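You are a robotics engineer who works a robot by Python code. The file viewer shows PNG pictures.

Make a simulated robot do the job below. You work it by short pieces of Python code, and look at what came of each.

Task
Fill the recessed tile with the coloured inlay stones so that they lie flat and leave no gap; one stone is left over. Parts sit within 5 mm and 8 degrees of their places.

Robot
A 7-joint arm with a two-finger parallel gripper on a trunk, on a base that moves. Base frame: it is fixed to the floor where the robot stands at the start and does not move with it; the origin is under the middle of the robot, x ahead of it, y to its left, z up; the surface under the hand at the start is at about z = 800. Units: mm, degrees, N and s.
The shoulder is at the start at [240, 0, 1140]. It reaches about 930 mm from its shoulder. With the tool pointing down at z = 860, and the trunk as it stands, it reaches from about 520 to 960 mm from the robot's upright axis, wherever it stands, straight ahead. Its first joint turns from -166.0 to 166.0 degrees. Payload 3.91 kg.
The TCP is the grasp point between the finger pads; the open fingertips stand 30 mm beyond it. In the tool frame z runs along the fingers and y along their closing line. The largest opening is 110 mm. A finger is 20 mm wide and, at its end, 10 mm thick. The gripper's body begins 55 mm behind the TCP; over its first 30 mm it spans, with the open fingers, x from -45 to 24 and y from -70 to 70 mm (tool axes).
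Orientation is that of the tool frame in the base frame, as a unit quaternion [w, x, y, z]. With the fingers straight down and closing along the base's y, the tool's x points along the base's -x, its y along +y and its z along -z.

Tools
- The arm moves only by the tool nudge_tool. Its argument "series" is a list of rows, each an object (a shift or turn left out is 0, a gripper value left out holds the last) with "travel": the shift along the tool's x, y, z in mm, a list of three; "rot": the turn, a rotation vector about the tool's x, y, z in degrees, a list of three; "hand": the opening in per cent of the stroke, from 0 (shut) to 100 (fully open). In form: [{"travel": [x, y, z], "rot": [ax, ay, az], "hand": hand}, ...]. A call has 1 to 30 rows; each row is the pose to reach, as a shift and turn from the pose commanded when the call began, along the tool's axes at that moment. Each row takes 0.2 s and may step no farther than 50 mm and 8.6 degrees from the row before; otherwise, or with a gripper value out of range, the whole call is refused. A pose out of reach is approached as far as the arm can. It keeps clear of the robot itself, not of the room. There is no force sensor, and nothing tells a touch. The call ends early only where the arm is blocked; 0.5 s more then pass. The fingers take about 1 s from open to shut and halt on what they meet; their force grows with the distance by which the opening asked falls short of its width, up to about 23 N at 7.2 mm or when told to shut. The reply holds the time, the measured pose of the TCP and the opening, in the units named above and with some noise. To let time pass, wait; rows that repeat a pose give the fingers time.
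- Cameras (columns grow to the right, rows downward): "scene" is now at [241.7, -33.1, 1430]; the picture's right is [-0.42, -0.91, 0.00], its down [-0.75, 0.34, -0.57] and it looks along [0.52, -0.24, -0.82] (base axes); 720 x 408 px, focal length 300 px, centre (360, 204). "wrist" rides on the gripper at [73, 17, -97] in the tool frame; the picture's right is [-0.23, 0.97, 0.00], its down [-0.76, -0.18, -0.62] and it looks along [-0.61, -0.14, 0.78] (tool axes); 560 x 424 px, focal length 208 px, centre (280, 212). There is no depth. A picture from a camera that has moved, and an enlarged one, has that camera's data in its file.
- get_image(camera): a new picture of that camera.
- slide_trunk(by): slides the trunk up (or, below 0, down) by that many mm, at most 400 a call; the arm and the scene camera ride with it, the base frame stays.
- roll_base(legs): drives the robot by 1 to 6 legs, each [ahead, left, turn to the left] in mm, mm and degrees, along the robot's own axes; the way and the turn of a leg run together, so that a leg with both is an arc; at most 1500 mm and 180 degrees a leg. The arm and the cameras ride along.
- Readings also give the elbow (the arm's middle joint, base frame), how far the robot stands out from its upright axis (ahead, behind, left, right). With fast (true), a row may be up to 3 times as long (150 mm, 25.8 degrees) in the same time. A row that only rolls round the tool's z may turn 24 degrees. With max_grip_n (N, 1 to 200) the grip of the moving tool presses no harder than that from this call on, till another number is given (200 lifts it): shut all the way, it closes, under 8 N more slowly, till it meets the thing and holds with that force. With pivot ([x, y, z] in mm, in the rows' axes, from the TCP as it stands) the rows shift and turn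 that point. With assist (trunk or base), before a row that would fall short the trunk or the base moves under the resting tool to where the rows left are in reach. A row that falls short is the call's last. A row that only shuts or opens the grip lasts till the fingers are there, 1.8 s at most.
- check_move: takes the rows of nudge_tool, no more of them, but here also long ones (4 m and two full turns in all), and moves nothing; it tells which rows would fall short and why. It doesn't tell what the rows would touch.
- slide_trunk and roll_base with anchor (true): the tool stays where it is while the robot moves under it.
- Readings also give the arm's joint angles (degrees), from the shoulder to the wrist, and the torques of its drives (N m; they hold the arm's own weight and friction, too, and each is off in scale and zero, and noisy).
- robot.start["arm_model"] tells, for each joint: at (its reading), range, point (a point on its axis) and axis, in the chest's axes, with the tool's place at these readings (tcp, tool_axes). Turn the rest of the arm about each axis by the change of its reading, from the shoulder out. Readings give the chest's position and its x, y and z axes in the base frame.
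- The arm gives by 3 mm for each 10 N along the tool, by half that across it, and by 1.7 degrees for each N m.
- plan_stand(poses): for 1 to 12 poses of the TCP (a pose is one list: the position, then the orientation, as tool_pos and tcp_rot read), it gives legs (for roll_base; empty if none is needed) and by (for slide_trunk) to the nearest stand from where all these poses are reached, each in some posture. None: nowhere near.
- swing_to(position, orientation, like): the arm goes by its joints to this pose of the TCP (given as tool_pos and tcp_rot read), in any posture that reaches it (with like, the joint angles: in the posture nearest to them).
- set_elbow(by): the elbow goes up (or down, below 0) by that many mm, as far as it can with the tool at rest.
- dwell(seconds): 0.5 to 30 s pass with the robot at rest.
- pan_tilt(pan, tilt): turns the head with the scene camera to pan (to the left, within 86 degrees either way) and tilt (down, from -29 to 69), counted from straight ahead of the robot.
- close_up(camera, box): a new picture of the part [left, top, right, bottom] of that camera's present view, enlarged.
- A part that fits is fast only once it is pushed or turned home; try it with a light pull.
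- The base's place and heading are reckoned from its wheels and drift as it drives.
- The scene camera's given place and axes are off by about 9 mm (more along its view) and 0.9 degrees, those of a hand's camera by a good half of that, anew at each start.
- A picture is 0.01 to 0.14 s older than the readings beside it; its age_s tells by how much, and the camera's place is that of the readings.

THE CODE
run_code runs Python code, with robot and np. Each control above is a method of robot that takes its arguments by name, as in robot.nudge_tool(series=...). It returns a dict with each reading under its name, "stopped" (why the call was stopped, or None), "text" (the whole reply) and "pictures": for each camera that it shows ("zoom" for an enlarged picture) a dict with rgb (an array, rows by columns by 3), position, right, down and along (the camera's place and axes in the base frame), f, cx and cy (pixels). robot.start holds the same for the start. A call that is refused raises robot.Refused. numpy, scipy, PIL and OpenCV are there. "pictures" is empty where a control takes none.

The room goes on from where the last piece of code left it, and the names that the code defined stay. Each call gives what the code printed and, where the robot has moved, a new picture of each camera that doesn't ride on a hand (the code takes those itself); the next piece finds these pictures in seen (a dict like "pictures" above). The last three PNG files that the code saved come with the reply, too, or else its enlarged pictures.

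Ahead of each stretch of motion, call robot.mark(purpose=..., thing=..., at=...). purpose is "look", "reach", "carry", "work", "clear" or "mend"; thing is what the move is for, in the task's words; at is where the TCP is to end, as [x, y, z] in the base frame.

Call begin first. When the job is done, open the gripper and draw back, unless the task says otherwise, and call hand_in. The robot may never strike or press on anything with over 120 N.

Request:
begin()

```text
The code runs in /workdir/runs/start0.
t: 0.0
tool_pos: [622.1, 161.6, 1055.0]
tcp_rot: [0.0, 0.0, 1.0, 0.001]
width: 110.0
joint angles: [-84.2, 105.4, 80.3, 117.5, 71.9, 91.2, 145.2]
joint torques: [0.39, 13.55, -6.6, -1.59, 0.04, -0.05, 0.02]
elbow: [310.7, 340.0, 1239.8]
trunk travel left (down, up): [-655.0, 27.0]
robot x, y, heading: [-0.3, 1.7, 0.2]
stands out: [674.0, 340.0, 415.0, 340.0]
chest position: [139.6, 0.3, 1140.0]
chest axes: [[1.0, 0.0, 0.0], [0.0, 1.0, 0.0], [0.0, 0.0, 1.0]]
head pan, tilt: [-24.8, 55.3]
at 0 s; pictures: scene
```

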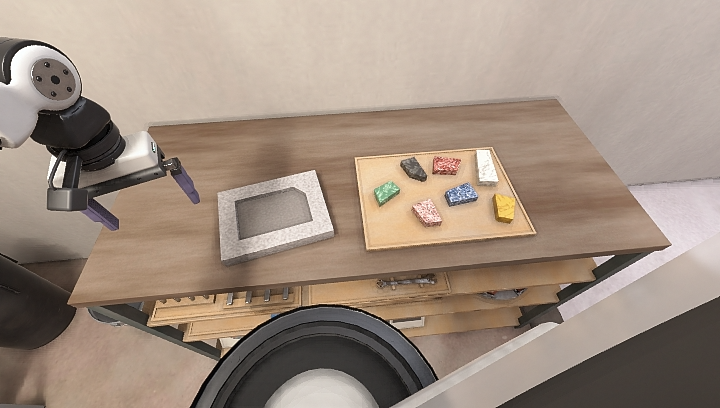

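```python
print(robot.start.keys())
print(robot.start['arm_model'])
s=robot.start['pictures']['scene']
print({k:v for k,v in s.items() if k!='rgb'})
from PIL import Image
z1=robot.close_up(camera='scene',box=[210,160,345,275])
z2=robot.close_up(camera='scene',box=[360,140,530,240])
for z in (z1,z2):
    print(z['text'])
    p=z['pictures']['zoom']; print(p['rgb'].shape,{k:v for k,v in p.items() if k!='rgb'})
```

```text
dict_keys(['stopped', 'text', 't', 'tool_pos', 'tcp_rot', 'width', 'joint angles', 'joint torques', 'elbow', 'trunk travel left (down, up)', 'robot x, y, heading', 'stands out', 'chest position', 'chest axes', 'head pan, tilt', 'pictures', 'arm_model'])
{'at': [-84.25, 105.44, 80.32, 117.55, 71.88, 91.18, 145.19], 'range': [[-164.0, 164.0], [-66.0, 124.0], [-147.0, 147.0], [2.0, 147.0], [-164.0, 164.0], [-115.0, 115.0], [-172.0, 172.0]], 'point': [[100.0, 0.0, 100.0], [100.0, 0.0, 0.0], [110.4, 103.6, 28.7], [169.2, 340.2, 101.5], [282.8, 302.1, 114.9], [483.7, 162.4, 119.9], [483.7, 162.4, 49.9]], 'axis': [[0.0, 0.0, -1.0], [0.995, -0.1003, 0.0], [0.0966, 0.9591, 0.2662], [0.1936, 0.2442, -0.9502], [0.8209, -0.5706, 0.0206], [0.5708, 0.8211, 0.0], [0.0001, -0.0001, -1.0]], 'slides': [False, False, False, False, False, False, False], 'tcp': [483.7, 162.4, -85.1], 'tool_axes': [[-1.0, -0.0001, -0.0001], [-0.0001, 1.0, -0.0001], [0.0001, -0.0001, -1.0]]}
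{'position': array([ 241.7,  -33.1, 1430. ]), 'right': array([-0.4187, -0.9081,  0.    ]), 'down': array([-0.7469,  0.3444, -0.5689]), 'along': array([ 0.5166, -0.2382, -0.8224]), 'f': 300.5, 'cx': 360.0, 'cy': 204.0, 'age_s': 0.077}
3.55 times; it has an f, cx and cy of its own
(408, 720, 3) {'position': array([ 241.7,  -33.1, 1430. ]), 'right': array([-0.4187, -0.9081,  0.    ]), 'down': array([-0.7469,  0.3444, -0.5689]), 'along': array([ 0.5166, -0.2382, -0.8224]), 'f': 1066.1, 'cx': 652.7, 'cy': 156.1, 'age_s': 0.077}
4.08 times; it has an f, cx and cy of its own
(408, 720, 3) {'position': array([ 241.7,  -33.1, 1430. ]), 'right': array([-0.4187, -0.9081,  0.    ]), 'down': array([-0.7469,  0.3444, -0.5689]), 'along': array([ 0.5166, -0.2382, -0.8224]), 'f': 1226.1, 'cx': 13.2, 'cy': 261.1, 'age_s': 0.077}
at 0 s; pictures: 002_zoom.png, 003_zoom.png
```

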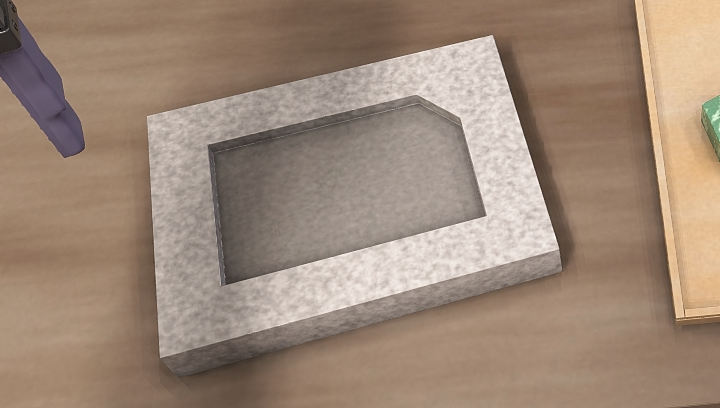

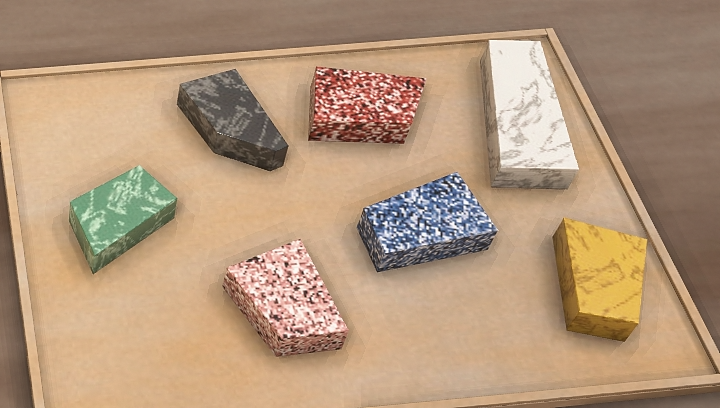

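```python
import pickle, cv2
PICS={}
def save(name,p,scale=1):
    PICS[name]=p
    im=Image.fromarray(p['rgb'])
    if scale!=1: im=im.resize((int(im.width*scale),int(im.height*scale)),Image.LANCZOS)
    im.save(name+'.png')
def zoom(name,cam,box,scale=1):
    z=robot.close_up(camera=cam,box=box); p=z['pictures']['zoom']; save(name,p,scale); return p
def ray(p,u,v):
    d=np.array(p['along'])+np.array(p['right'])*(u-p['cx'])/p['f']+np.array(p['down'])*(v-p['cy'])/p['f']
    return d/np.linalg.norm(d)
def hit(p,u,v,z):
    d=ray(p,u,v); o=np.array(p['position']); return o+d*(z-o[2])/d[2]
def proj(p,X):
    X=np.asarray(X,float)-np.array(p['position'])
    w=X@np.array(p['along'])
    return np.stack([p['cx']+p['f']*(X@np.array(p['right']))/w,p['cy']+p['f']*(X@np.array(p['down']))/w],-1)
PICS['s0']=s
w=robot.get_image(camera='wrist'); print(w['text']); save('w0',w['pictures']['wrist'],2)
print({k:v for k,v in PICS['w0'].items() if k!='rgb'})
zoom('a1','scene',[365,148,485,216],2)
zoom('a2','scene',[405,168,525,236],2)
```

```text
taken
{'position': array([ 550.1,  178.6, 1150.4]), 'right': array([2.275e-01, 9.738e-01, 4.000e-04]), 'down': array([ 0.7616, -0.1783,  0.6231]), 'along': array([ 0.6068, -0.1414, -0.7822]), 'f': 208.2, 'cx': 280.0, 'cy': 212.0, 'age_s': 0.086}
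at 0 s; pictures: w0.png, a1.png, a2.png
```

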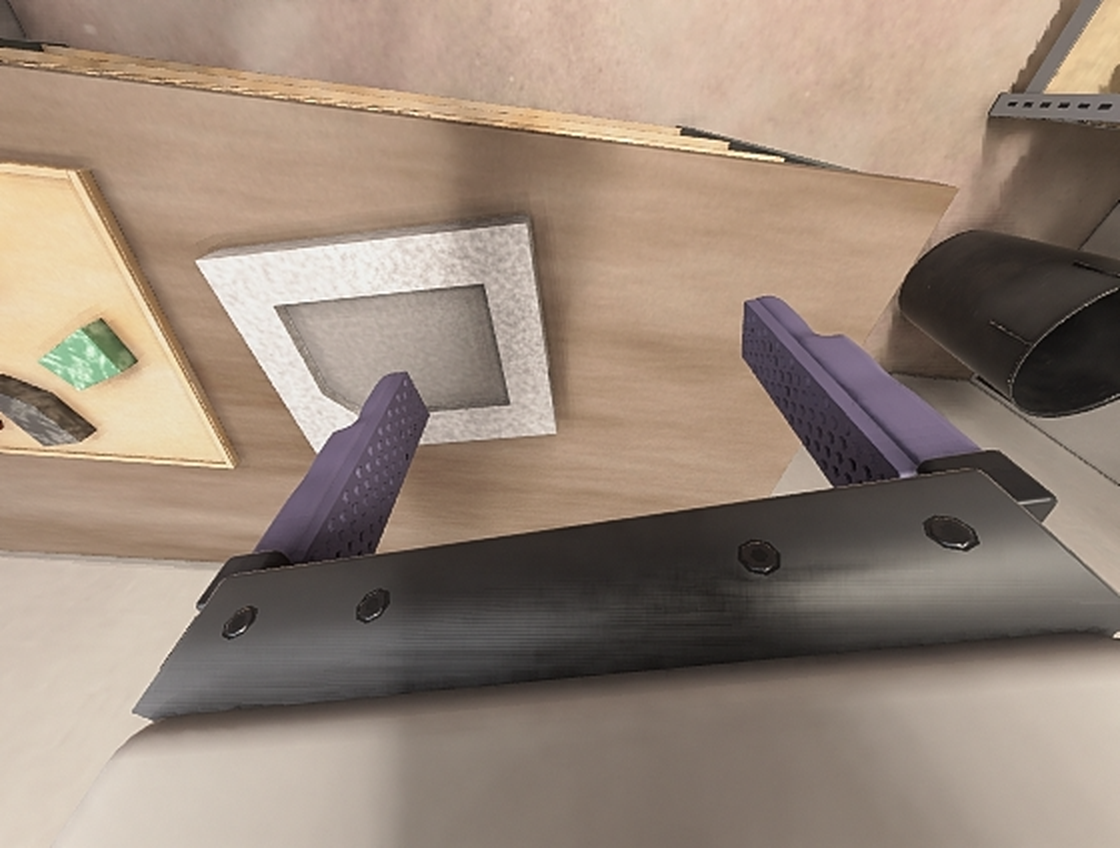

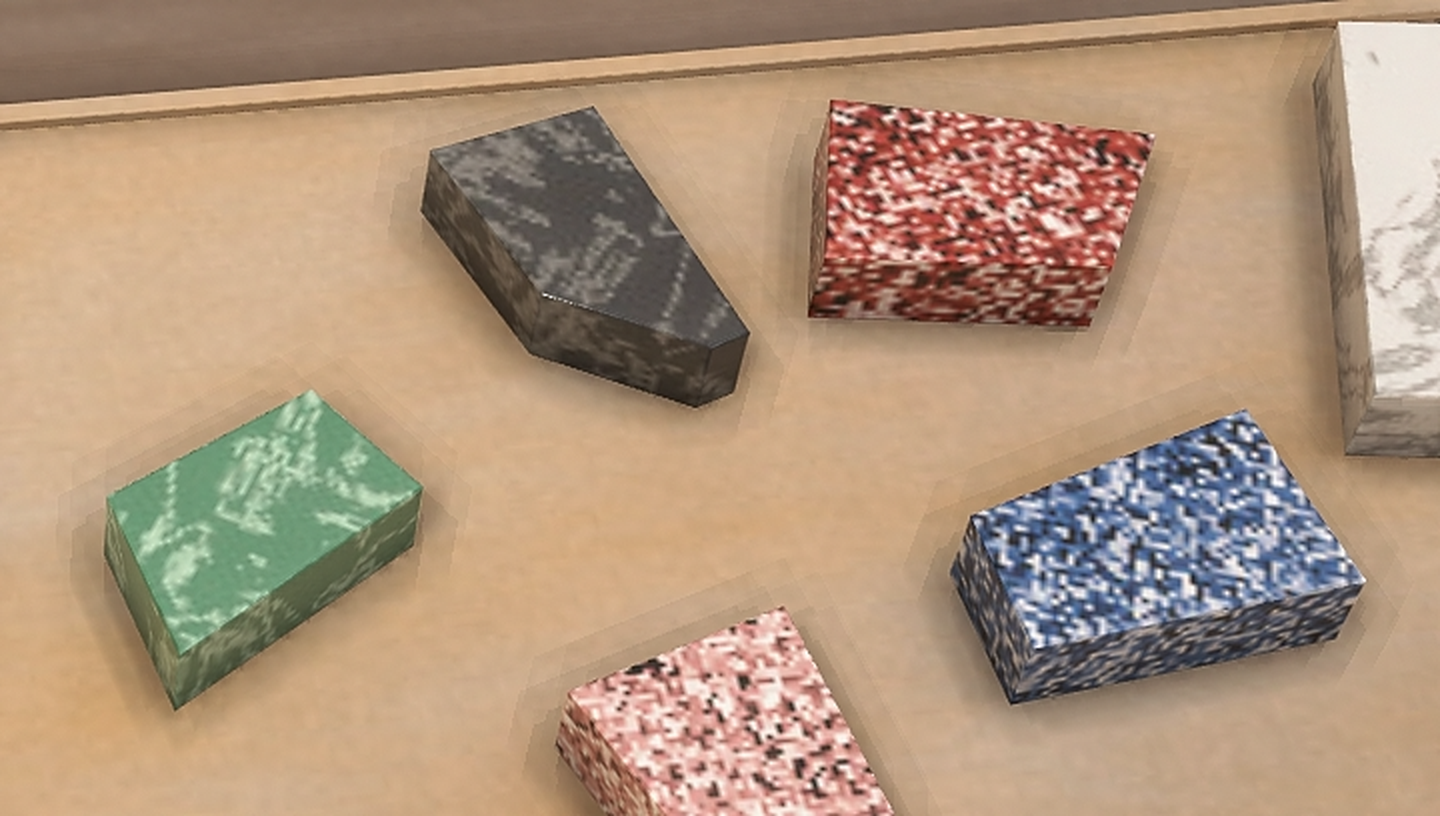

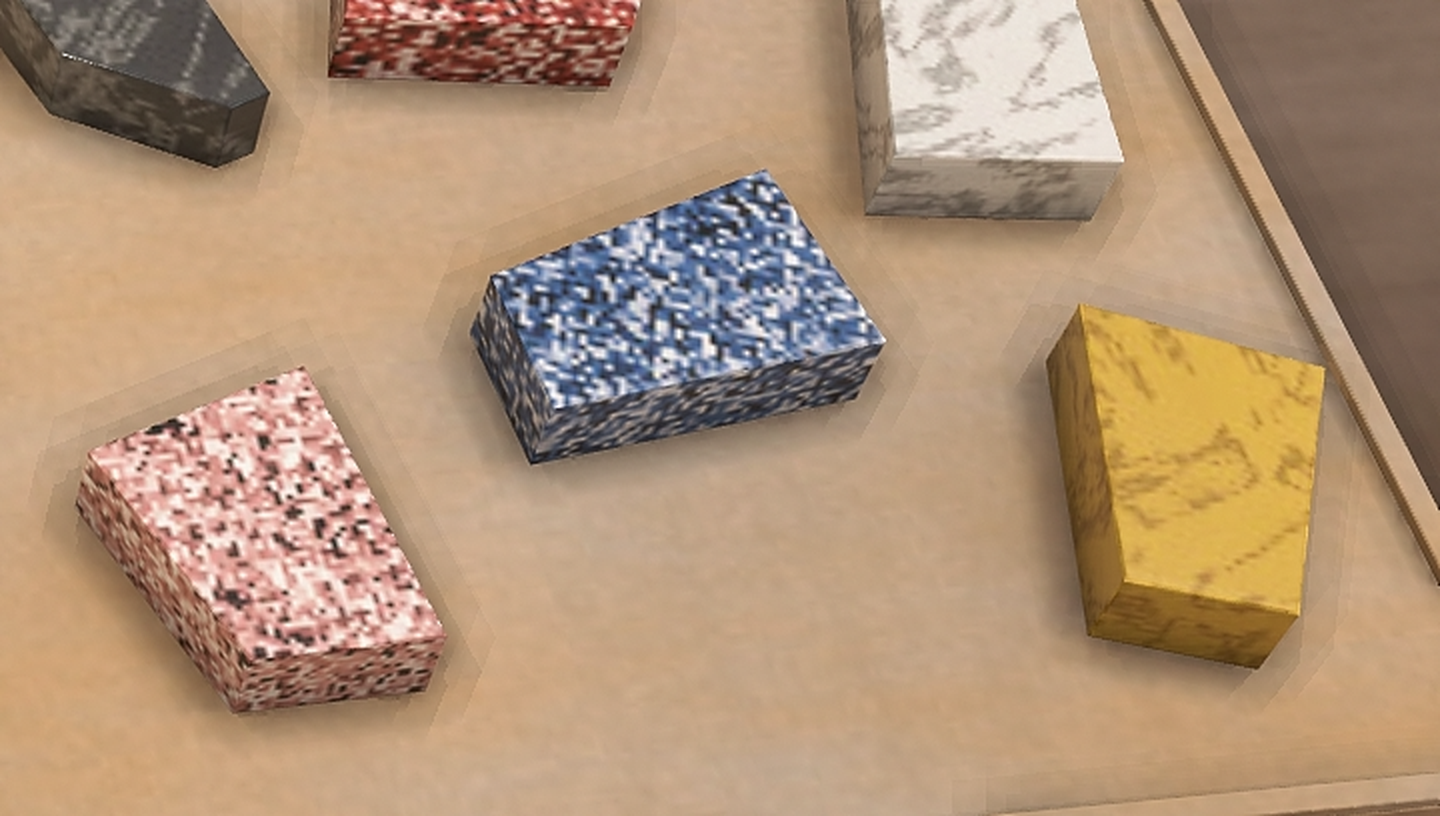

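```python
zoom('a3','scene',[420,138,540,206],2)
zoom('a4','scene',[216,178,336,246],2)
zoom('w1','wrist',[90,100,290,240],2)
for k in ['a1','a2','a3','a4','w1']: print(k,PICS[k]['rgb'].shape,PICS[k]['f'],PICS[k]['cx'],PICS[k]['cy'])
```

```text
a1 (408, 720, 3) 1803.0 -30.0 336.0
a2 (408, 720, 3) 1803.0 -270.0 216.0
a3 (408, 720, 3) 1803.0 -360.0 396.0
a4 (408, 720, 3) 1803.0 864.0 156.0
w1 (424, 560, 3) 583.0 532.0 329.6
at 0 s; pictures: a3.png, a4.png, w1.png
```

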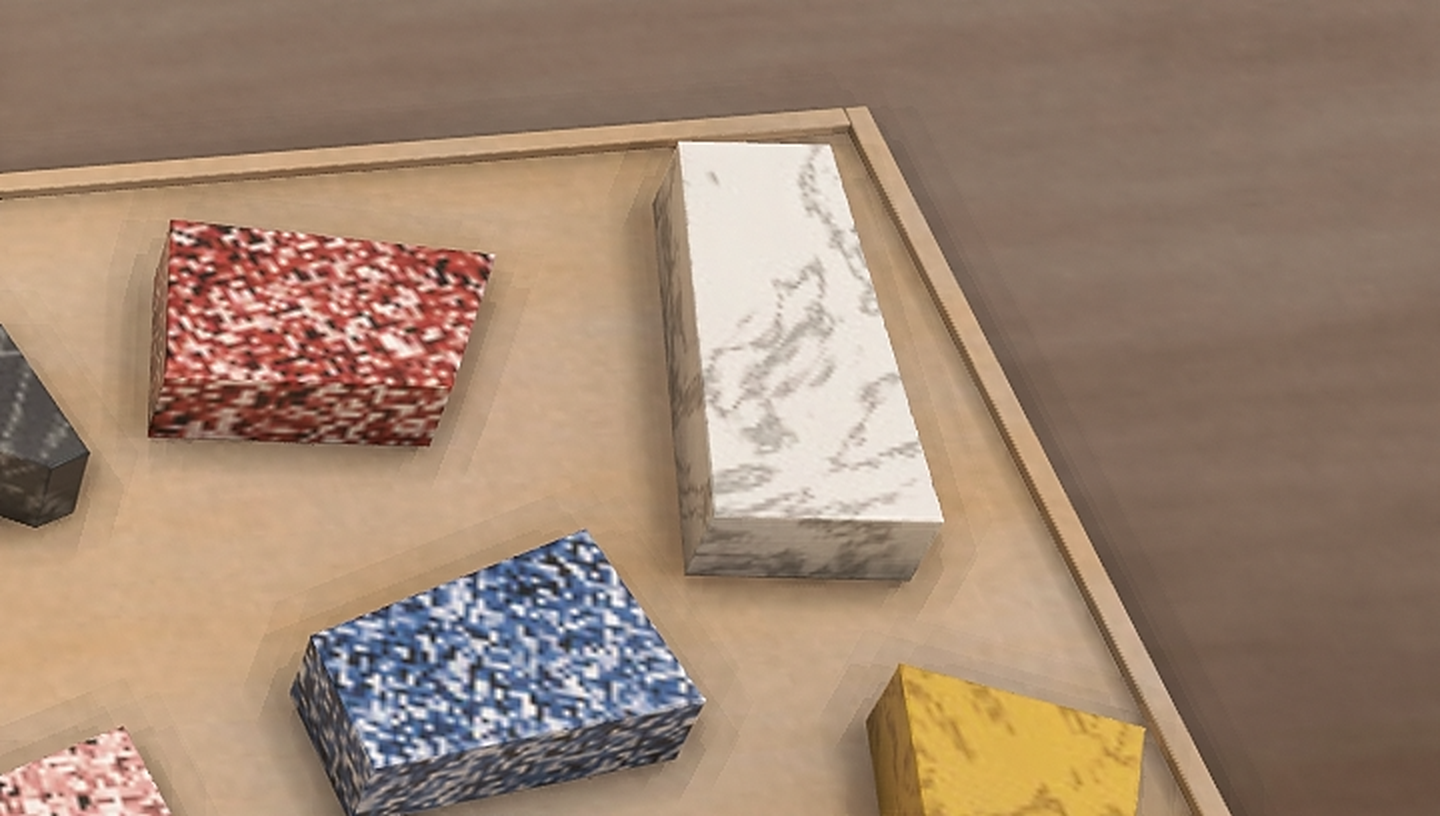

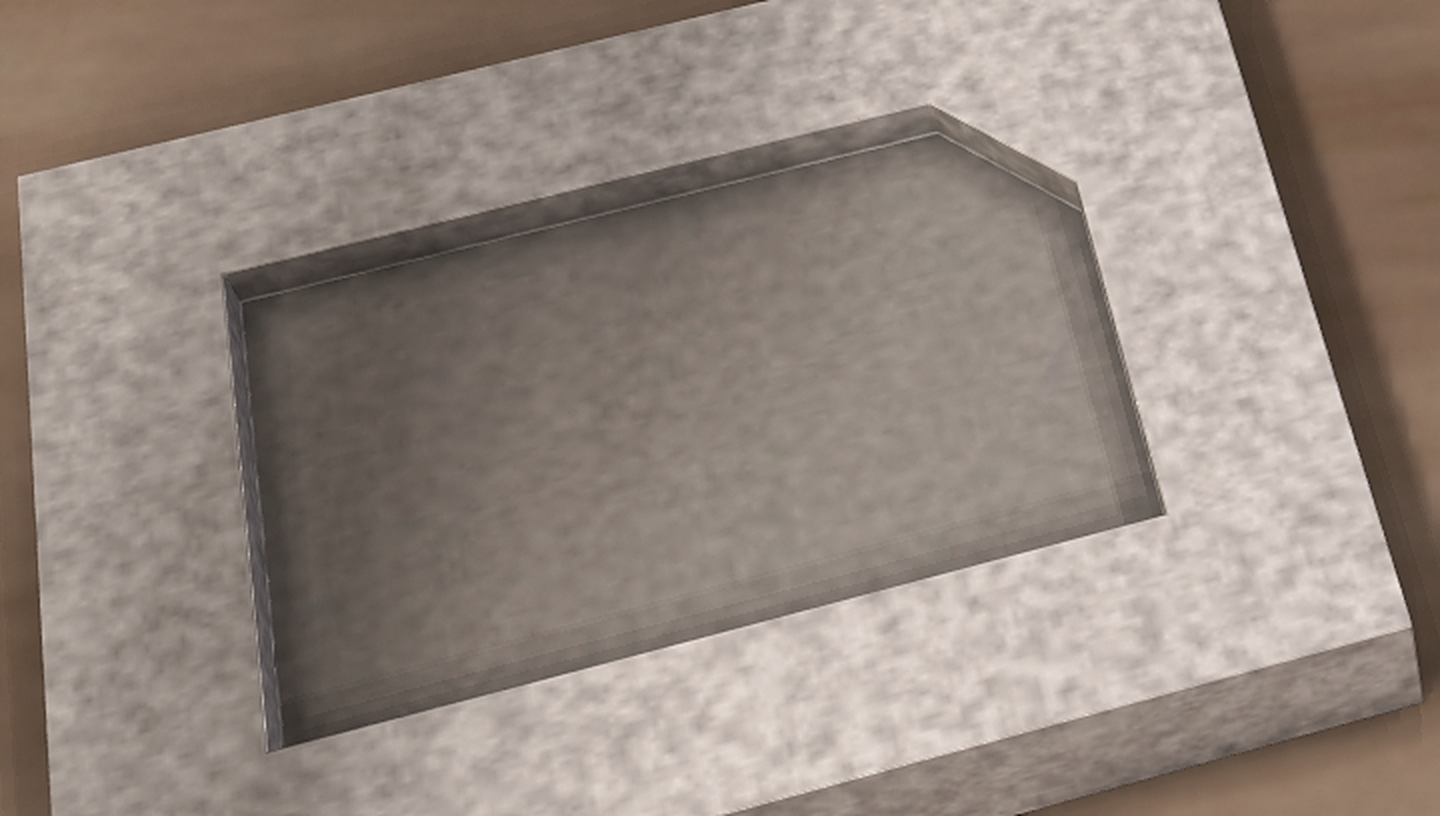

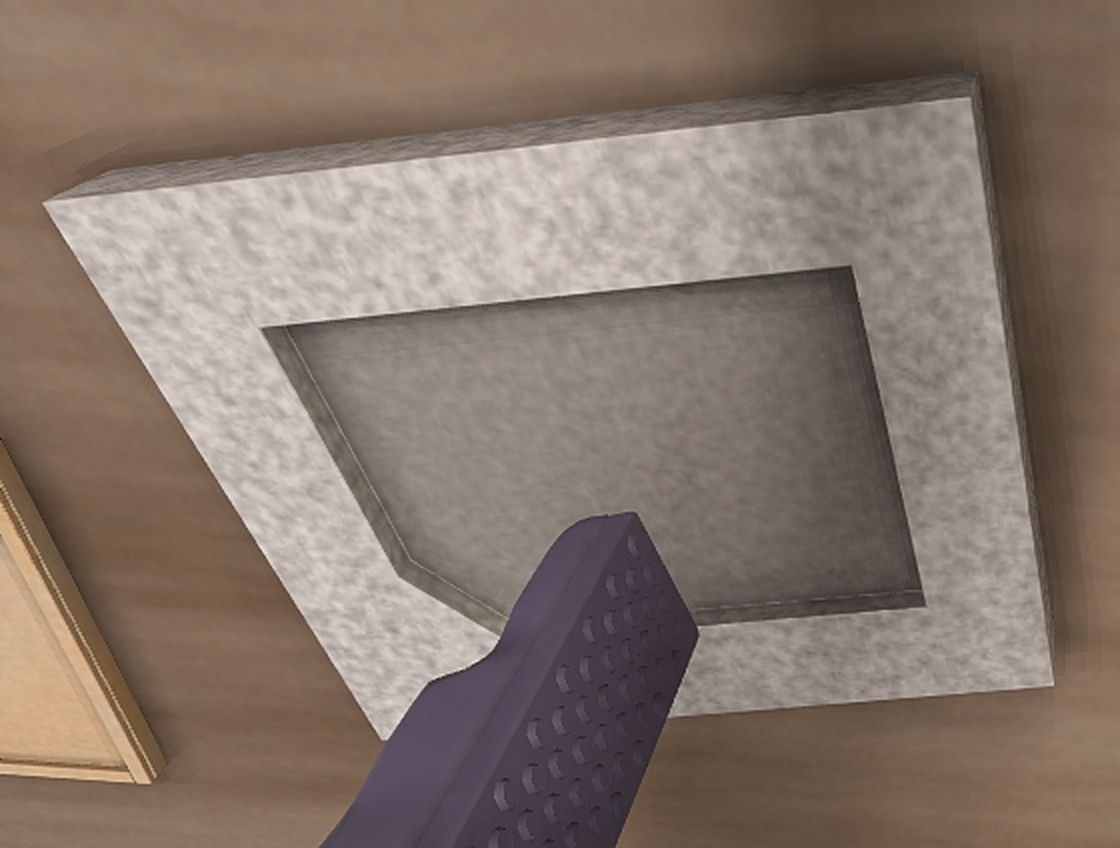

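```python
ST={
'green':('a1',[(108,497),(312,390),(421,488),(180,654)],{0:(105,554),3:(176,710),2:(414,546)}),
'black':('a1',[(431,151),(594,106),(749,333),(710,346),(541,294)],{0:(421,211),4:(531,353),3:(697,407),2:(735,393)}),
'red':('a1',[(831,100),(1155,134),(1110,267),(825,259)],{3:(808,317),2:(1089,326)}),
'blue':('a1',[(972,517),(1246,410),(1366,581),(1033,649)],{0:(951,572),3:(1011,703),2:(1338,636)}),
'pink':('a2',[(89,453),(303,366),(446,636),(246,660)],{0:(77,505),3:(233,712),2:(426,690)}),
'yellow':('a2',[(1081,304),(1325,367),(1298,615),(1125,582)],{0:(1047,358),3:(1088,634),2:(1259,668)}),
'white':('a3',[(679,142),(830,145),(943,521),(713,517)],{0:(654,203),3:(686,574),2:(909,580)}),
'recess':('a4',[(221,274),(931,104),(1077,182),(1166,514),(268,752)],{0:(241,302),1:(937,132),2:(1082,211)}),
}
def info(P):
    P=np.array(P)[:,:2]; n=len(P)
    e=np.roll(P,-1,0)-P; L=np.linalg.norm(e,axis=1)
    ang=[np.degrees(np.arccos(-e[i-1]@e[i]/L[i-1]/L[i])) for i in range(n)]
    A=0.5*np.sum(P[:,0]*np.roll(P[:,1],-1)-P[:,1]*np.roll(P[:,0],-1))
    return L.round(1),np.round(ang,1),round(A)
def drop(p,top,uv):
    d=ray(p,*uv);o=np.array(p['position'])
    t=(top[:2]-o[:2])@d[:2]/(d[:2]@d[:2]); X=o+t*d
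    return top[2]-X[2], np.linalg.norm(X[:2]-top[:2])
POLY={}
for k,(pn,top,bot) in ST.items():
    p=PICS[pn]; z=825
    P=np.array([hit(p,u/2,v/2,z) for u,v in top]); POLY[k]=P
    print(k,P[:,:2].round(1).tolist(),'\n   ',info(P),[np.round(drop(p,P[i],(b[0]/2,b[1]/2)),1).tolist() for i,b in bot.items()])
p=PICS['a4'];T=hit(p,1411/2,628/2,825);print(T,drop(p,T,(1422/2,701/2)))
p=PICS['w1']
W=np.array([hit(p,u/2,v/2,825) for u,v in [(926,606),(400,577),(261,328),(852,266)]]);print(W, info(W))
```

```text
green [[647.7, -259.3], [655.3, -312.2], [622.1, -320.5], [605.2, -254.8]] 
    (array([53.4, 34.2, 67.8, 42.7]), array([104.3,  95.9,  90.3,  69.5]), -2264) [[20.2, 0.1], [20.4, 0.3], [20.3, 0.7]]
black [[705.5, -369.5], [702.1, -410.2], [629.5, -406.3], [629.9, -396.6], [658.2, -370.7]] 
    (array([40.8, 72.7,  9.7, 38.4, 47.4]), array([ 83.7,  91.7,  90.7, 134.9, 138.9]), -2440) [[20.2, 0.1], [20.1, 0.5], [20.8, 0.8], [20.4, 0.7]]
red [[681.0, -460.5], [641.2, -521.6], [612.3, -489.0], [640.7, -433.0]] 
    (array([73. , 43.6, 62.8, 48.8]), array([ 91.2,  74.5, 111.7,  82.6]), -3052) [[19.7, 0.1], [19.8, 0.6]]
blue [[566.9, -422.0], [566.4, -491.7], [518.6, -486.8], [533.2, -414.1]] 
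    (array([69.8, 48. , 74.1, 34.6]), array([102.8,  84.5,  84.6,  88.2]), -2951) [[19.5, 0.1], [19.5, 0.3], [19.5, 0.4]]
pink [[563.5, -322.2], [563.9, -373.5], [496.5, -363.7], [508.2, -325.2]] 
    (array([51.2, 68.1, 40.3, 55.4]), array([ 87.4,  81.4,  81.3, 110. ]), -2774) [[19.0, 0.2], [19.5, 0.9], [20.3, 0.6]]
yellow [[509.4, -529.8], [475.2, -565.0], [430.2, -518.9], [450.6, -493.0]] 
    (array([49. , 64.4, 33. , 69.3]), array([78. , 88.4, 97.5, 96.1]), -2715) [[19.4, 0.1], [19.7, 0.0], [19.8, 0.5]]
white [[652.5, -581.6], [637.0, -612.9], [536.3, -563.0], [557.9, -518.8]] 
    (array([ 35. , 112.4,  49.3, 113.5]), array([97.2, 90. , 90.3, 82.4]), -4737) [[20.0, 0.4], [19.5, 0.5], [20.4, 0.3]]
recess [[760.0, 68.9], [741.5, -77.0], [708.8, -98.5], [624.1, -87.9], [645.3, 83.2]] 
    (array([147.2,  39.1,  85.3, 172.4, 115.6]), array([ 89.9, 130.6, 139.6,  90.1,  89.9]), -19508) [[10.5, 0.6], [9.6, 0.5], [10.1, 0.4]]
[ 580.14856011 -122.01290318  825.        ] (np.float64(29.268595374602796), np.float64(0.07346019289585044))
[[768.9096445   78.84688778 825.        ]
 [716.88653025 -90.49916193 825.        ]
 [629.3907142  -79.62320559 825.        ]
 [651.29077856  93.89592194 825.        ]] (array([177.2,  88.2, 174.9, 118.6]), array([ 80.2, 100. ,  89.9,  89.9]), -18061)
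at 0 s; pictures: none, as the robot has not moved
```

```python
for i in range(5):
    w=robot.get_image(camera='wrist'); p=w['pictures']['wrist']
    print([k for k in w.keys()] if i==0 else '',p['position'],p['right'],p['down'],p['along'],p['age_s'])
for i in range(2):
    p=robot.get_image(camera='scene')['pictures']['scene']; print(p['position'],p['right'],p['down'],p['along'])
print(robot.start['tool_pos'],robot.start['tcp_rot'])
print([m for m in dir(robot) if not m.startswith('_')])
zoom('t1','scene',[212,160,342,272],2)
zoom('t2','scene',[345,135,545,260],2)
save('s0',s,2)
```

```text
['stopped', 'text', 'taken', 'pictures'] [ 550.1  178.6 1150.4] [2.275e-01 9.738e-01 4.000e-04] [ 0.7616 -0.1783  0.6231] [ 0.6068 -0.1414 -0.7822] 0.086
 [ 550.1  178.6 1150.4] [2.275e-01 9.738e-01 4.000e-04] [ 0.7616 -0.1783  0.6231] [ 0.6068 -0.1414 -0.7822] 0.086
 [ 550.1  178.6 1150.4] [2.275e-01 9.738e-01 4.000e-04] [ 0.7616 -0.1783  0.6231] [ 0.6068 -0.1414 -0.7822] 0.086
 [ 550.1  178.6 1150.4] [2.275e-01 9.738e-01 4.000e-04] [ 0.7616 -0.1783  0.6231] [ 0.6068 -0.1414 -0.7822] 0.086
 [ 550.1  178.6 1150.4] [2.275e-01 9.738e-01 4.000e-04] [ 0.7616 -0.1783  0.6231] [ 0.6068 -0.1414 -0.7822] 0.086
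[ 241.7  -33.1 1430. ] [-0.4187 -0.9081  0.    ] [-0.7469  0.3444 -0.5689] [ 0.5166 -0.2382 -0.8224]
[ 241.7  -33.1 1430. ] [-0.4187 -0.9081  0.    ] [-0.7469  0.3444 -0.5689] [ 0.5166 -0.2382 -0.8224]
[622.1, 161.6, 1055.0] [0.0, 0.0, 1.0, 0.001]
['Refused', 'start']
at 0 s; pictures: t1.png, t2.png, s0.png
```

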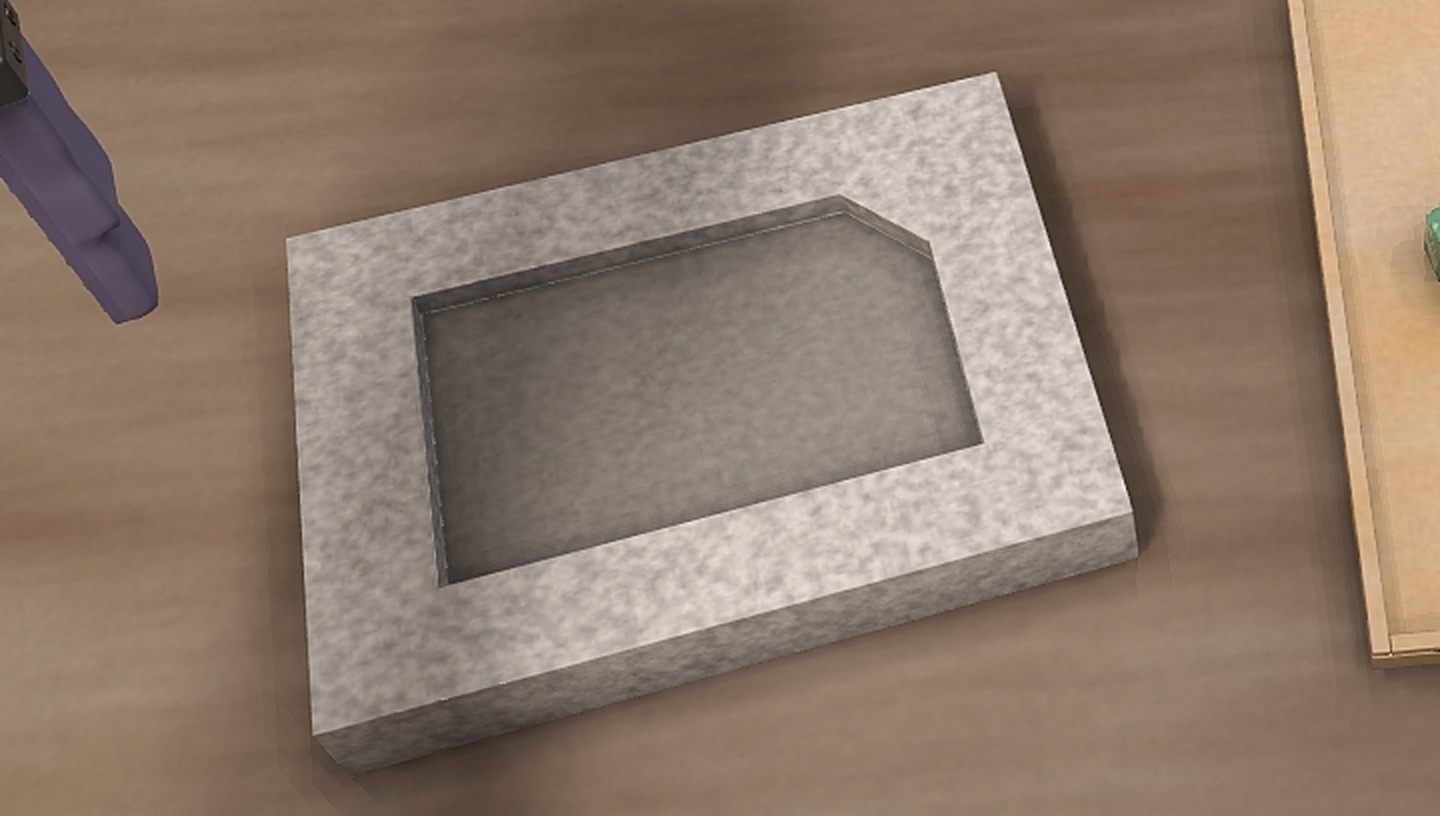

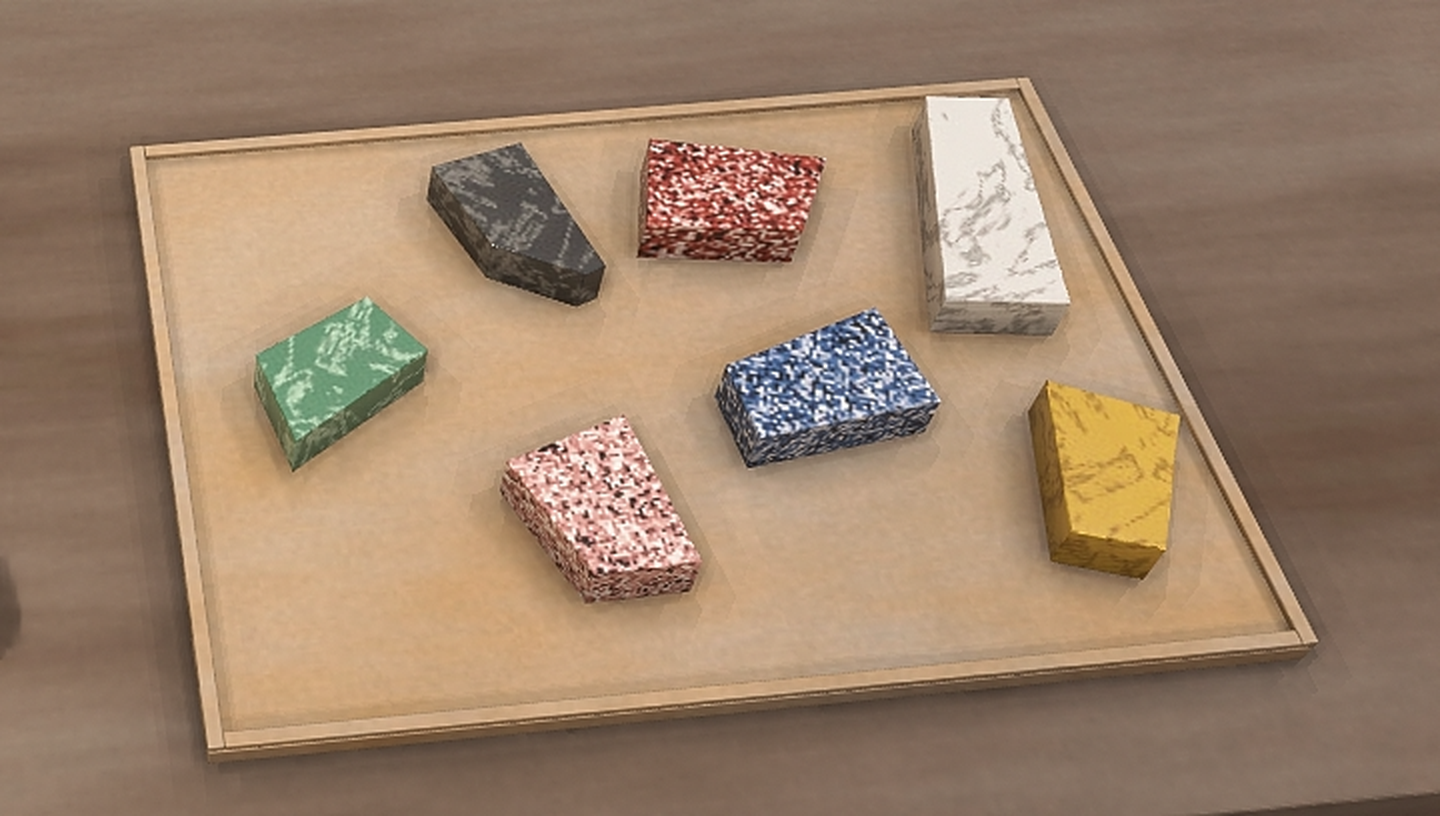

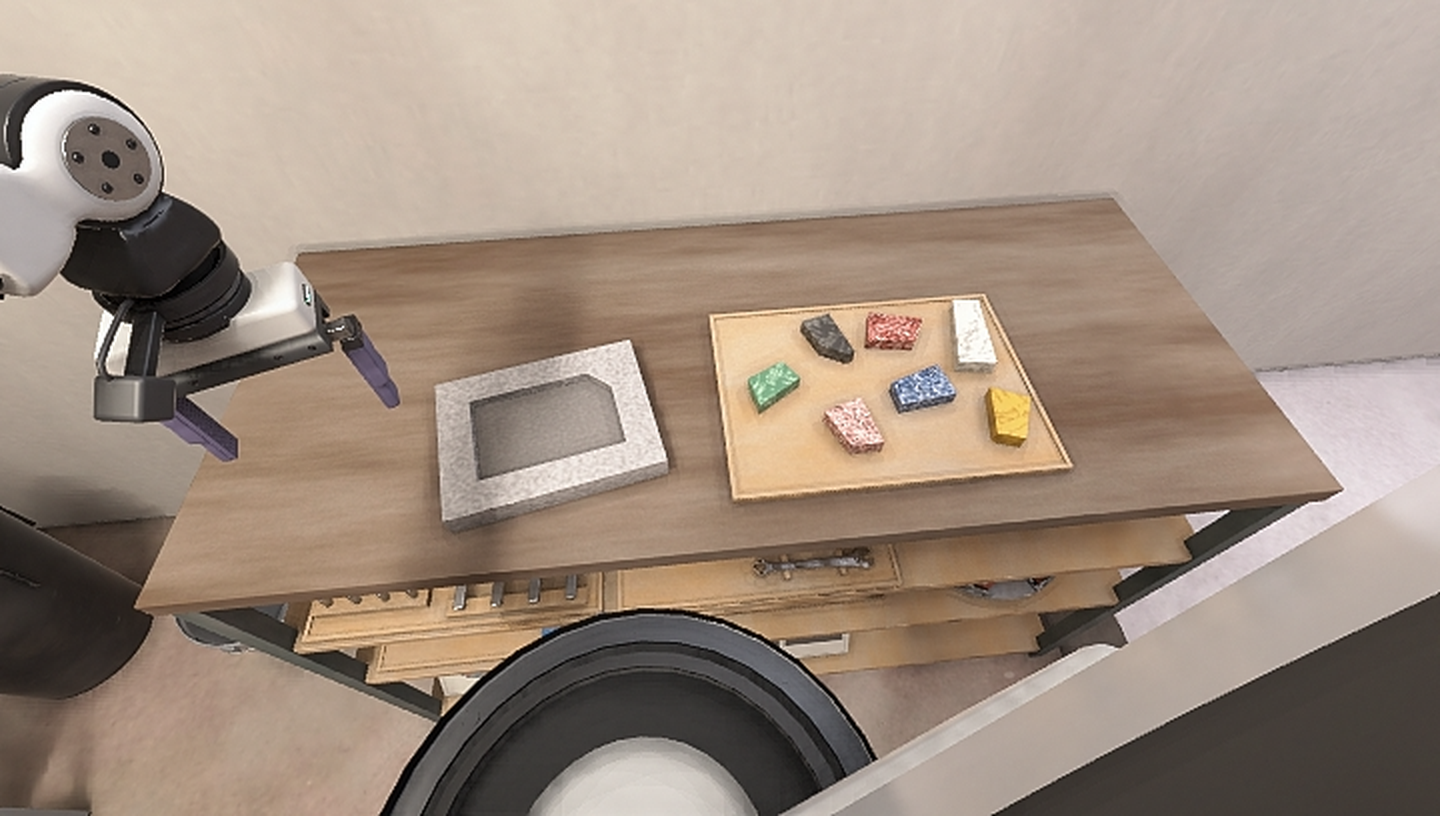

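```python
lib=r'''
import numpy as np, cv2
from PIL import Image, ImageDraw
from scipy.spatial.transform import Rotation as Rot
from scipy.ndimage import map_coordinates, gaussian_filter
def rv(v): return cv2.Rodrigues(np.radians(np.asarray(v,float)))[0]
def Rz(a):
    a=np.radians(a);c,s=np.cos(a),np.sin(a);return np.array([[c,-s,0],[s,c,0],[0,0,1.]])
def q2R(q): return Rot.from_quat([q[1],q[2],q[3],q[0]]).as_matrix()
def R2q(R):
    q=Rot.from_matrix(R).as_quat(); return [q[3],q[0],q[1],q[2]]
def orth(M):
    U,_,V=np.linalg.svd(M);return U@V
class BA:
    def __init__(s): s.x={};s.pr={};s.pics={};s.obj={};s.meas={};s.extra={}
    def add(s,n,v,sig): 
        v=np.atleast_1d(np.array(v,float)); s.x[n]=v.copy(); s.pr[n]=(v.copy(),np.ones(len(v))*np.array(sig,float))
    def addpic(s,name,p,cam,view,vs=(0.3,0.08)):
        d=dict(p); d['cam']=cam; d['view']=view
        d['R']=orth(np.array([p['right'],p['down'],p['along']]).T); d['t']=np.array(p['position'],float)
        if 'v_'+view not in s.x: s.add('v_'+view,np.zeros(6),[vs[0]]*3+[vs[1]]*3)
        s.pics[name]=d
    def camkeys(s,pn): p=s.pics[pn]; return ['m_'+p['cam'],'f_'+p['cam'],'v_'+p['view']]
    def cam(s,pn,x=None):
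        x=x or s.x; p=s.pics[pn]; m=x['m_'+p['cam']]; v=x['v_'+p['view']]
        R=rv(v[3:])@p['R']@rv(m[3:]); t=p['t']+p['R']@m[:3]+v[:3]
        return R,t,p['f']*(1+x['f_'+p['cam']][0]),p['cx'],p['cy']
    def proj(s,pn,X,x=None):
        R,t,f,cx,cy=s.cam(pn,x); Y=(np.asarray(X,float)-t)@R
        return np.stack([cx+f*Y[...,0]/Y[...,2],cy+f*Y[...,1]/Y[...,2]],-1)
    def ray(s,pn,u,v):
        R,t,f,cx,cy=s.cam(pn); d=R@np.array([(u-cx)/f,(v-cy)/f,1]); return t,d/np.linalg.norm(d)
    def hit(s,pn,u,v,z):
        t,d=s.ray(pn,u,v); return t+d*(z-t[2])/d[2]
    def verts(s,on,x=None): return s.obj[on]['fn'](x or s.x)
    def res(s,key,x):
        pn,on=key; m=s.meas[key]; V=s.verts(on,x); R,t,f,cx,cy=s.cam(pn,x); Y=(V-t)@R
        n=np.cross(Y[m['i']],Y[m['j']]); n/=np.linalg.norm(n[:,:2],axis=1)[:,None]
        return (n[:,0]*(m['uv'][:,0]-cx)+n[:,1]*(m['uv'][:,1]-cy)+n[:,2]*f)/m['sig']
    def solve(s,free=None,it=8,verbose=True):
        names=[n for n in s.x if free is None or n in free]; idx={};k=0
        for n in names: idx[n]=np.arange(k,k+len(s.x[n]));k+=len(s.x[n])
        for _ in range(it):
            H=np.zeros((k,k));g=np.zeros(k)
            for n in names:
                v,sg=s.pr[n]; H[idx[n],idx[n]]+=1/sg**2; g[idx[n]]+=(s.x[n]-v)/sg**2
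            terms=[(s.camkeys(key[0])+s.obj[key[1]]['keys'],(lambda x,key=key:s.res(key,x)),True) for key in s.meas]+[(ks,fn,False) for ks,fn in s.extra.values()]
            for ks,fn,rob in terms:
                ks=[n for n in dict.fromkeys(ks) if n in idx]
                if not ks: continue
                r=fn(s.x);J=[];I=[]
                for n in ks:
                    for a in range(len(s.x[n])):
                        o=s.x[n][a]; s.x[n][a]=o+1e-5; J.append((fn(s.x)-r)/1e-5); s.x[n][a]=o; I.append(idx[n][a])
                J=np.array(J).T; w=1/(1+(r/2)**2) if rob else np.ones(len(r))
                H[np.ix_(I,I)]+=J.T@(J*w[:,None]); g[I]+=J.T@(r*w)
            d=-np.linalg.solve(H,g)
            for n in names: s.x[n]+=d[idx[n]]
            if np.abs(d).max()<2e-3: break
        C=np.sqrt(np.diag(np.linalg.inv(H))); s.sd={n:C[idx[n]] for n in names}
        if verbose:
            r=np.concatenate([s.res(key,s.x) for key in s.meas]); print('n',len(r),'median|r|',np.median(np.abs(r)).round(2),'out>3',(np.abs(r)>3).sum())
    def edges(s,pn,on):
        o=s.obj[on]; V=s.verts(on); t=s.cam(pn)[1]
        if 'edges' in o: return o['edges']
        n=len(V)//2; c=V[:n].mean(0); E=[(i,(i+1)%n) for i in range(n)]; vis=[]
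        for i in range(n):
            j=(i+1)%n; nn=np.cross(V[j]-V[i],V[i+n]-V[i]); nn/=np.linalg.norm(nn)
            if nn@(V[i]-c)<0: nn=-nn
            if o.get('hole'): nn=-nn
            d=t-(V[i]+V[j])/2; vis.append(nn@d/np.linalg.norm(d))
        E=[e for e,v in zip(E,vis) if not 0<v<0.1]
        for i in range(n):
            if vis[i]>0.1 and not o.get('nobot'): E.append((i+n,(i+1)%n+n))
            if not o.get('hole') and ((vis[i]>0.15 and vis[i-1]<0) or (vis[i]<0 and vis[i-1]>0.15)): E.append((i,i+n))
        return E
    def visible(s,pn,X,occ):
        t=s.cam(pn)[1]; ok=np.ones(len(X),bool)
        for eq,mg in occ:
            a=eq[:,:3]@t+eq[:,3]-mg; b=(X-t)@eq[:,:3].T
            with np.errstate(divide='ignore',invalid='ignore'): u=-a/b
            lo=np.where(b<0,u,0).max(1); hi=np.where(b>0,u,1).min(1)
            ok&=~(np.maximum(lo,0)<np.minimum(hi,1))
        return ok
    def measure(s,pn,on,rng=4,occ=(),sig=0.5,skip=(),minlen=14,mask=None,minq=1.6):
        p=s.pics[pn]; 
        if 'sm' not in p: p['sm']=gaussian_filter(p['rgb'].astype(float),(0.6,0.6,0))
        im=p['sm'];Hh,W=im.shape[:2]; V=s.verts(on); I=[];Jj=[];UV=[];SG=[]
        R,t=s.cam(pn)[:2]
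        for i,j in s.edges(pn,on):
            if (i,j) in skip: continue
            X=V[i]+np.linspace(0.04,0.96,600)[:,None]*(V[j]-V[i]); uv=s.proj(pn,X)
            ok=((X-t)@R[:,2]>20)&(uv[:,0]>rng+2)&(uv[:,0]<W-rng-2)&(uv[:,1]>rng+2)&(uv[:,1]<Hh-rng-2)&s.visible(pn,X,occ)
            if mask is not None: ok&=mask(uv)
            if ok.sum()<20: continue
            uv=uv[ok]; e=uv[-1]-uv[0]; L=np.linalg.norm(e)
            if L<minlen: continue
            e/=L; tt=(uv-uv[0])@e; _,k=np.unique(np.round(tt),return_index=True); uv=uv[k]; tt=tt[k]/L
            if len(uv)<minlen: continue
            n=np.array([-e[1],e[0]]); st=0.25; ds=np.arange(-rng-2,rng+2.01,st)
            P=uv[:,None,:]+ds[None,:,None]*n-0.5
            C=np.stack([map_coordinates(im[...,c],[P[...,1],P[...,0]],order=3,mode='nearest',prefilter=False) for c in range(3)],-1)
            G=np.gradient(C,st,axis=1); Gm=np.sqrt(np.linalg.norm(G,axis=2))
            from scipy.ndimage import uniform_filter1d
            Gs=np.sqrt(np.linalg.norm(uniform_filter1d(G,9,axis=0),axis=2)); Gm=(Gm+Gs)/2
            def sc(d0,d1):
                dd=(d0[...,None]*(1-tt)+d1[...,None]*tt-ds[0])/st; k=np.clip(dd.astype(int),0,len(ds)-2); fr=dd-k; r=np.arange(len(tt))
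                return (Gm[r,k]*(1-fr)+Gm[r,k+1]*fr).mean(-1)
            g=np.arange(-rng,rng+.01,max(0.25,rng/24)); A,B=np.meshgrid(g,g,indexing='ij'); S=sc(A,B); k=np.unravel_index(S.argmax(),S.shape); q=(S.max()/np.median(S))**2
            g2=np.arange(-.5,.51,.05); A,B=np.meshgrid(g[k[0]]+g2,g[k[1]]+g2,indexing='ij'); S=sc(A,B); k=np.unravel_index(S.argmax(),S.shape); d0,d1=A[k],B[k]
            if q<minq or max(abs(d0),abs(d1))>rng: continue
            for f_ in (0.15,0.85):
                I.append(i);Jj.append(j);UV.append(uv[0]+e*L*f_+n*(d0*(1-f_)+d1*f_));SG.append(sig*(1+20/len(uv))*(1 if q>2.5 else 1.6))
        if I: s.meas[(pn,on)]=dict(i=np.array(I),j=np.array(Jj),uv=np.array(UV),sig=np.array(SG))
        else: s.meas.pop((pn,on),None)
        return len(I)//2
    def corners(s,pn,on,pts,sig=1.0):
        # pts: {vertex:(u,v)} ; used as points on the edges that meet there
        n=len(s.verts(on)); n=n if 'edges' in s.obj[on] else n//2; I=[];J=[];UV=[]
        for i,uv in pts.items():
            b=(i//n)*n
            for j in ((i-b+1)%n+b,(i-b-1)%n+b): I.append(i);J.append(j);UV.append(uv)
        s.meas[(pn,on)]=dict(i=np.array(I),j=np.array(J),uv=np.array(UV,float),sig=np.ones(len(I))*sig)
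    def draw(s,pn,ons,fn=None,scale=2,extra=()):
        im=Image.fromarray(s.pics[pn]['rgb']); im=im.resize((im.width*scale,im.height*scale),Image.LANCZOS); d=ImageDraw.Draw(im)
        R,t=s.cam(pn)[:2]
        for on in ons:
            V=s.verts(on); uv=s.proj(pn,V)*scale; zz=(V-t)@R[:,2]
            for i,j in s.edges(pn,on):
                if min(zz[i],zz[j])>5: d.line([tuple(uv[i]),tuple(uv[j])],fill=(0,255,255),width=1)
            if (pn,on) in s.meas:
                for u,r in zip(s.meas[(pn,on)]['uv']*scale,s.res((pn,on),s.x)): d.ellipse([u[0]-3,u[1]-3,u[0]+3,u[1]+3],outline=(0,255,0) if abs(r)<3 else (255,0,255))
        for X in extra:
            uv=s.proj(pn,X)*scale; d.line([tuple(u) for u in uv],fill=(255,255,0),width=1)
        im.save((fn or pn+'_o')+'.png')
from scipy.spatial import ConvexHull
def hull(V): return ConvexHull(V).equations
'''
open('lib.py','w').write(lib); exec(lib)
B=BA()
B.add('m_scene',np.zeros(6),[6,6,10,.6,.6,.6]); B.add('m_wrist',np.zeros(6),[3.5,3.5,5,.4,.4,.4])
B.add('f_scene',0,0.002);B.add('f_wrist',0,0.002)
for n in ['s0','a1','a2','a3','a4','t1','t2']: B.addpic(n,PICS[n],'scene','S0',(0.01,0.001))
for n in ['w0','w1']: B.addpic(n,PICS[n],'wrist','W0')
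B.add('ztab',800,5);B.add('H',20,2);B.add('trayf',5,4)
B.add('tile',[645,83,-97.1],50); B.add('tileh',[30,10],3); B.add('rec',[171,114.6,25,30],10); B.add('marg',[39,39,39,39],20)
def place2(P,pose,z): 
    P=np.asarray(P,float); return np.c_[P,np.zeros(len(P))]@Rz(pose[2]).T+[pose[0],pose[1],z]
def recpoly(x): A,Bb,ca,cb=x['rec']; return np.array([(0,Bb),(A-ca,Bb),(A,Bb-cb),(A,0),(0,0)])
def f_rec(x):
    z=x['ztab'][0]+x['tileh'][0]; P=recpoly(x); return np.r_[place2(P,x['tile'],z),place2(P,x['tile'],z-x['tileh'][1])]
def f_tile(x):
    A,Bb=x['rec'][:2];m=x['marg'];P=[(-m[0],Bb+m[1]),(A+m[2],Bb+m[1]),(A+m[2],-m[3]),(-m[0],-m[3])];z=x['ztab'][0]
    return np.r_[place2(P,x['tile'],z+x['tileh'][0]),place2(P,x['tile'],z)]
B.obj['recess']=dict(fn=f_rec,keys=['ztab','tileh','tile','rec'],hole=True)
B.obj['tile']=dict(fn=f_tile,keys=['ztab','tileh','tile','rec','marg'])
def rectinit(pn,pts,z):
    P=np.array([B.hit(pn,u/2,v/2,z) for u,v in pts]); e=P[2]-P[3]
    return [P[3,0],P[3,1],np.degrees(np.arctan2(e[1],e[0])),np.linalg.norm(e),np.linalg.norm(P[0]-P[3])]
trp=[(130,148),(1028,77),(1318,642),(208,749)]; tbp=[(298,254),(1113,197),(1343,490),(135,607)]
B.add('tray',rectinit('t2',trp,812),50);B.add('trayh',12,5);B.add('table',rectinit('s0',tbp,800),100)
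rect=lambda v:[(0,v[4]),(v[3],v[4]),(v[3],0),(0,0)]
E4=[(0,1),(1,2),(2,3),(3,0)]
B.obj['tray']=dict(fn=lambda x:np.r_[place2(rect(x['tray']),x['tray'],x['ztab'][0]+x['trayh'][0]),place2(rect(x['tray']),x['tray'],x['ztab'][0])],keys=['tray','ztab','trayh'])
B.obj['table']=dict(fn=lambda x:place2(rect(x['table']),x['table'],x['ztab'][0]),keys=['table','ztab'],edges=E4)
def centroid(P):
    Q=np.roll(P,-1,0);c=P[:,0]*Q[:,1]-P[:,1]*Q[:,0];return ((P+Q)*c[:,None]).sum(0)/(3*c.sum())
NAMES=['white','red','green','yellow','blue','black','pink']
for k in NAMES:
    P=POLY[k][:,:2];c=centroid(P); B.add('sh_'+k,(P-c).ravel(),5); B.add('p0_'+k,[c[0],c[1],0],[50,50,3])
    def f(x,k=k):
        P=x['sh_'+k].reshape(-1,2); z=x['ztab'][0]+x['trayf'][0]
        return np.r_[place2(P,x['p0_'+k],z+x['H'][0]),place2(P,x['p0_'+k],z)]
    B.obj[k+'0']=dict(fn=f,keys=['sh_'+k,'p0_'+k,'ztab','trayf','H'])
    pn,top,bot=ST[k]; n=len(top)
    B.corners(pn,k+'0',{**{i:np.array(t)/2 for i,t in enumerate(top)},**{i+n:np.array(t)/2 for i,t in bot.items()}})
h=lambda d:{i:np.array(t)/2 for i,t in d.items()}
pn,top,bot=ST['recess']; B.corners('a4','recess',h({**dict(enumerate(top)),**{i+5:t for i,t in bot.items()}}))
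B.corners('t1','tile',h({0:(286,239),1:(996,72),2:(1132,511),3:(313,735),6:(1138,558),7:(355,773)}))
B.corners('t2','tray',h({**dict(enumerate(trp)),7:(209,763),6:(1310,657)}));B.corners('s0','table',h(dict(enumerate(tbp))))
B.corners('w1','recess',h({0:(926,606),2:(400,577),3:(261,328),4:(852,266)}))
B.corners('w1','tile',h({0:(1053,686),2:(43,202),3:(971,97),6:(108,171),7:(978,71)}))
B.corners('w0','table',h({3:(957,187)}))
B.solve()
np.set_printoptions(precision=2,suppress=True,linewidth=160)
def show(*ks):
    for k in ks: print(k,B.x[k],'+-',B.sd.get(k))
show('m_scene','m_wrist','ztab','H','trayf','tile','tileh','rec','marg','tray','trayh','table')
```

```text
n 168 median|r| 0.2 out>3 1
m_scene [-6.27  5.58 -5.01  0.73 -0.27  0.11] +- [4.05 3.65 5.79 0.18 0.22 0.27]
m_wrist [-2.81  1.36  0.34  0.01  0.19 -0.07] +- [3.15 3.02 3.81 0.27 0.27 0.27]
ztab [799.71] +- [3.99]
H [19.88] +- [0.29]
trayf [5.92] +- [3.83]
tile [651.34  92.59 -97.06] +- [3.94 3.35 0.32]
tileh [28.75 10.18] +- [0.76 0.52]
rec [173.16 117.38  25.61  30.6 ] +- [1.72 1.26 0.62 0.71]
marg [39.47 39.43 39.58 39.63] +- [0.53 0.78 0.55 0.55]
tray [ 516.67 -166.02 -108.71  405.13  292.8 ] +- [4.03 4.11 0.34 4.18 3.2 ]
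trayh [9.37] +- [1.12]
table [ 671.11  452.83 -108.95 1345.85  560.12] +- [ 4.61  5.35  0.34 13.6   6.97]
at 0 s; pictures: none, as the robot has not moved
```

```python
def occ_of(ons,me=None,mg=1.0):
    return [(hull(B.verts(o)),(-0.3 if o==me else mg)) for o in ons]
ON0=[k+'0' for k in NAMES]
def rimmask_skip(pn): return ()
for pn in ['a1','a2','a3']:
    for o in ON0: B.measure(pn,o,rng=3,occ=occ_of(ON0,o))
B.measure('a4','recess',rng=3,skip=[(7,8),(8,9)]); B.measure('t1','tile',rng=3); B.measure('t2','tray',rng=2,occ=occ_of(ON0,mg=3))
B.solve()
show('m_scene','m_wrist','ztab','H','trayf','tile','tileh','rec','marg')
for k in NAMES: print(k,info(B.x['sh_'+k].reshape(-1,2)))
B.draw('a1',ON0);B.draw('a2',ON0);B.draw('a4',['recess','tile'])
```

```text
n 278 median|r| 0.13 out>3 0
m_scene [-6.49  4.85 -5.23  0.63 -0.24  0.09] +- [4.04 3.62 5.8  0.19 0.22 0.27]
m_wrist [-2.82  1.22  0.21  0.09  0.19 -0.05] +- [3.15 3.02 3.81 0.26 0.27 0.27]
ztab [799.46] +- [3.99]
H [20.74] +- [0.28]
trayf [5.86] +- [3.84]
tile [650.57  92.5  -97.07] +- [3.93 3.35 0.32]
tileh [28.84 10.02] +- [0.7  0.39]
rec [172.55 117.36  25.76  30.66] +- [1.82 1.22 0.88 0.97]
marg [39.88 39.52 40.19 39.52] +- [0.45 0.57 0.77 0.48]
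white (array([ 35.1, 114.9,  49.3, 115.6]), array([96.9, 90.1, 89.8, 83.2]), -4847)
red (array([73.4, 43.6, 63.8, 49.5]), array([ 90.7,  76. , 110.4,  82.9]), -3120)
green (array([53.8, 35.1, 69.1, 43.9]), array([104.1,  96.8,  89.6,  69.5]), -2357)
yellow (array([49.4, 64.8, 33.2, 70.3]), array([77.1, 89.4, 97. , 96.5]), -2757)
blue (array([69.9, 49.2, 73.6, 35.4]), array([101.8,  84.3,  84.5,  89.4]), -3012)
black (array([41.2, 73.9,  9.9, 39. , 48.8]), array([ 83.2,  92.2,  95.3, 129.5, 139.8]), -2525)
pink (array([51.8, 69.2, 39.4, 56.5]), array([ 86.4,  81.1,  81.3, 111.2]), -2807)
at 0 s; pictures: a1_o.png, a2_o.png, a4_o.png
```

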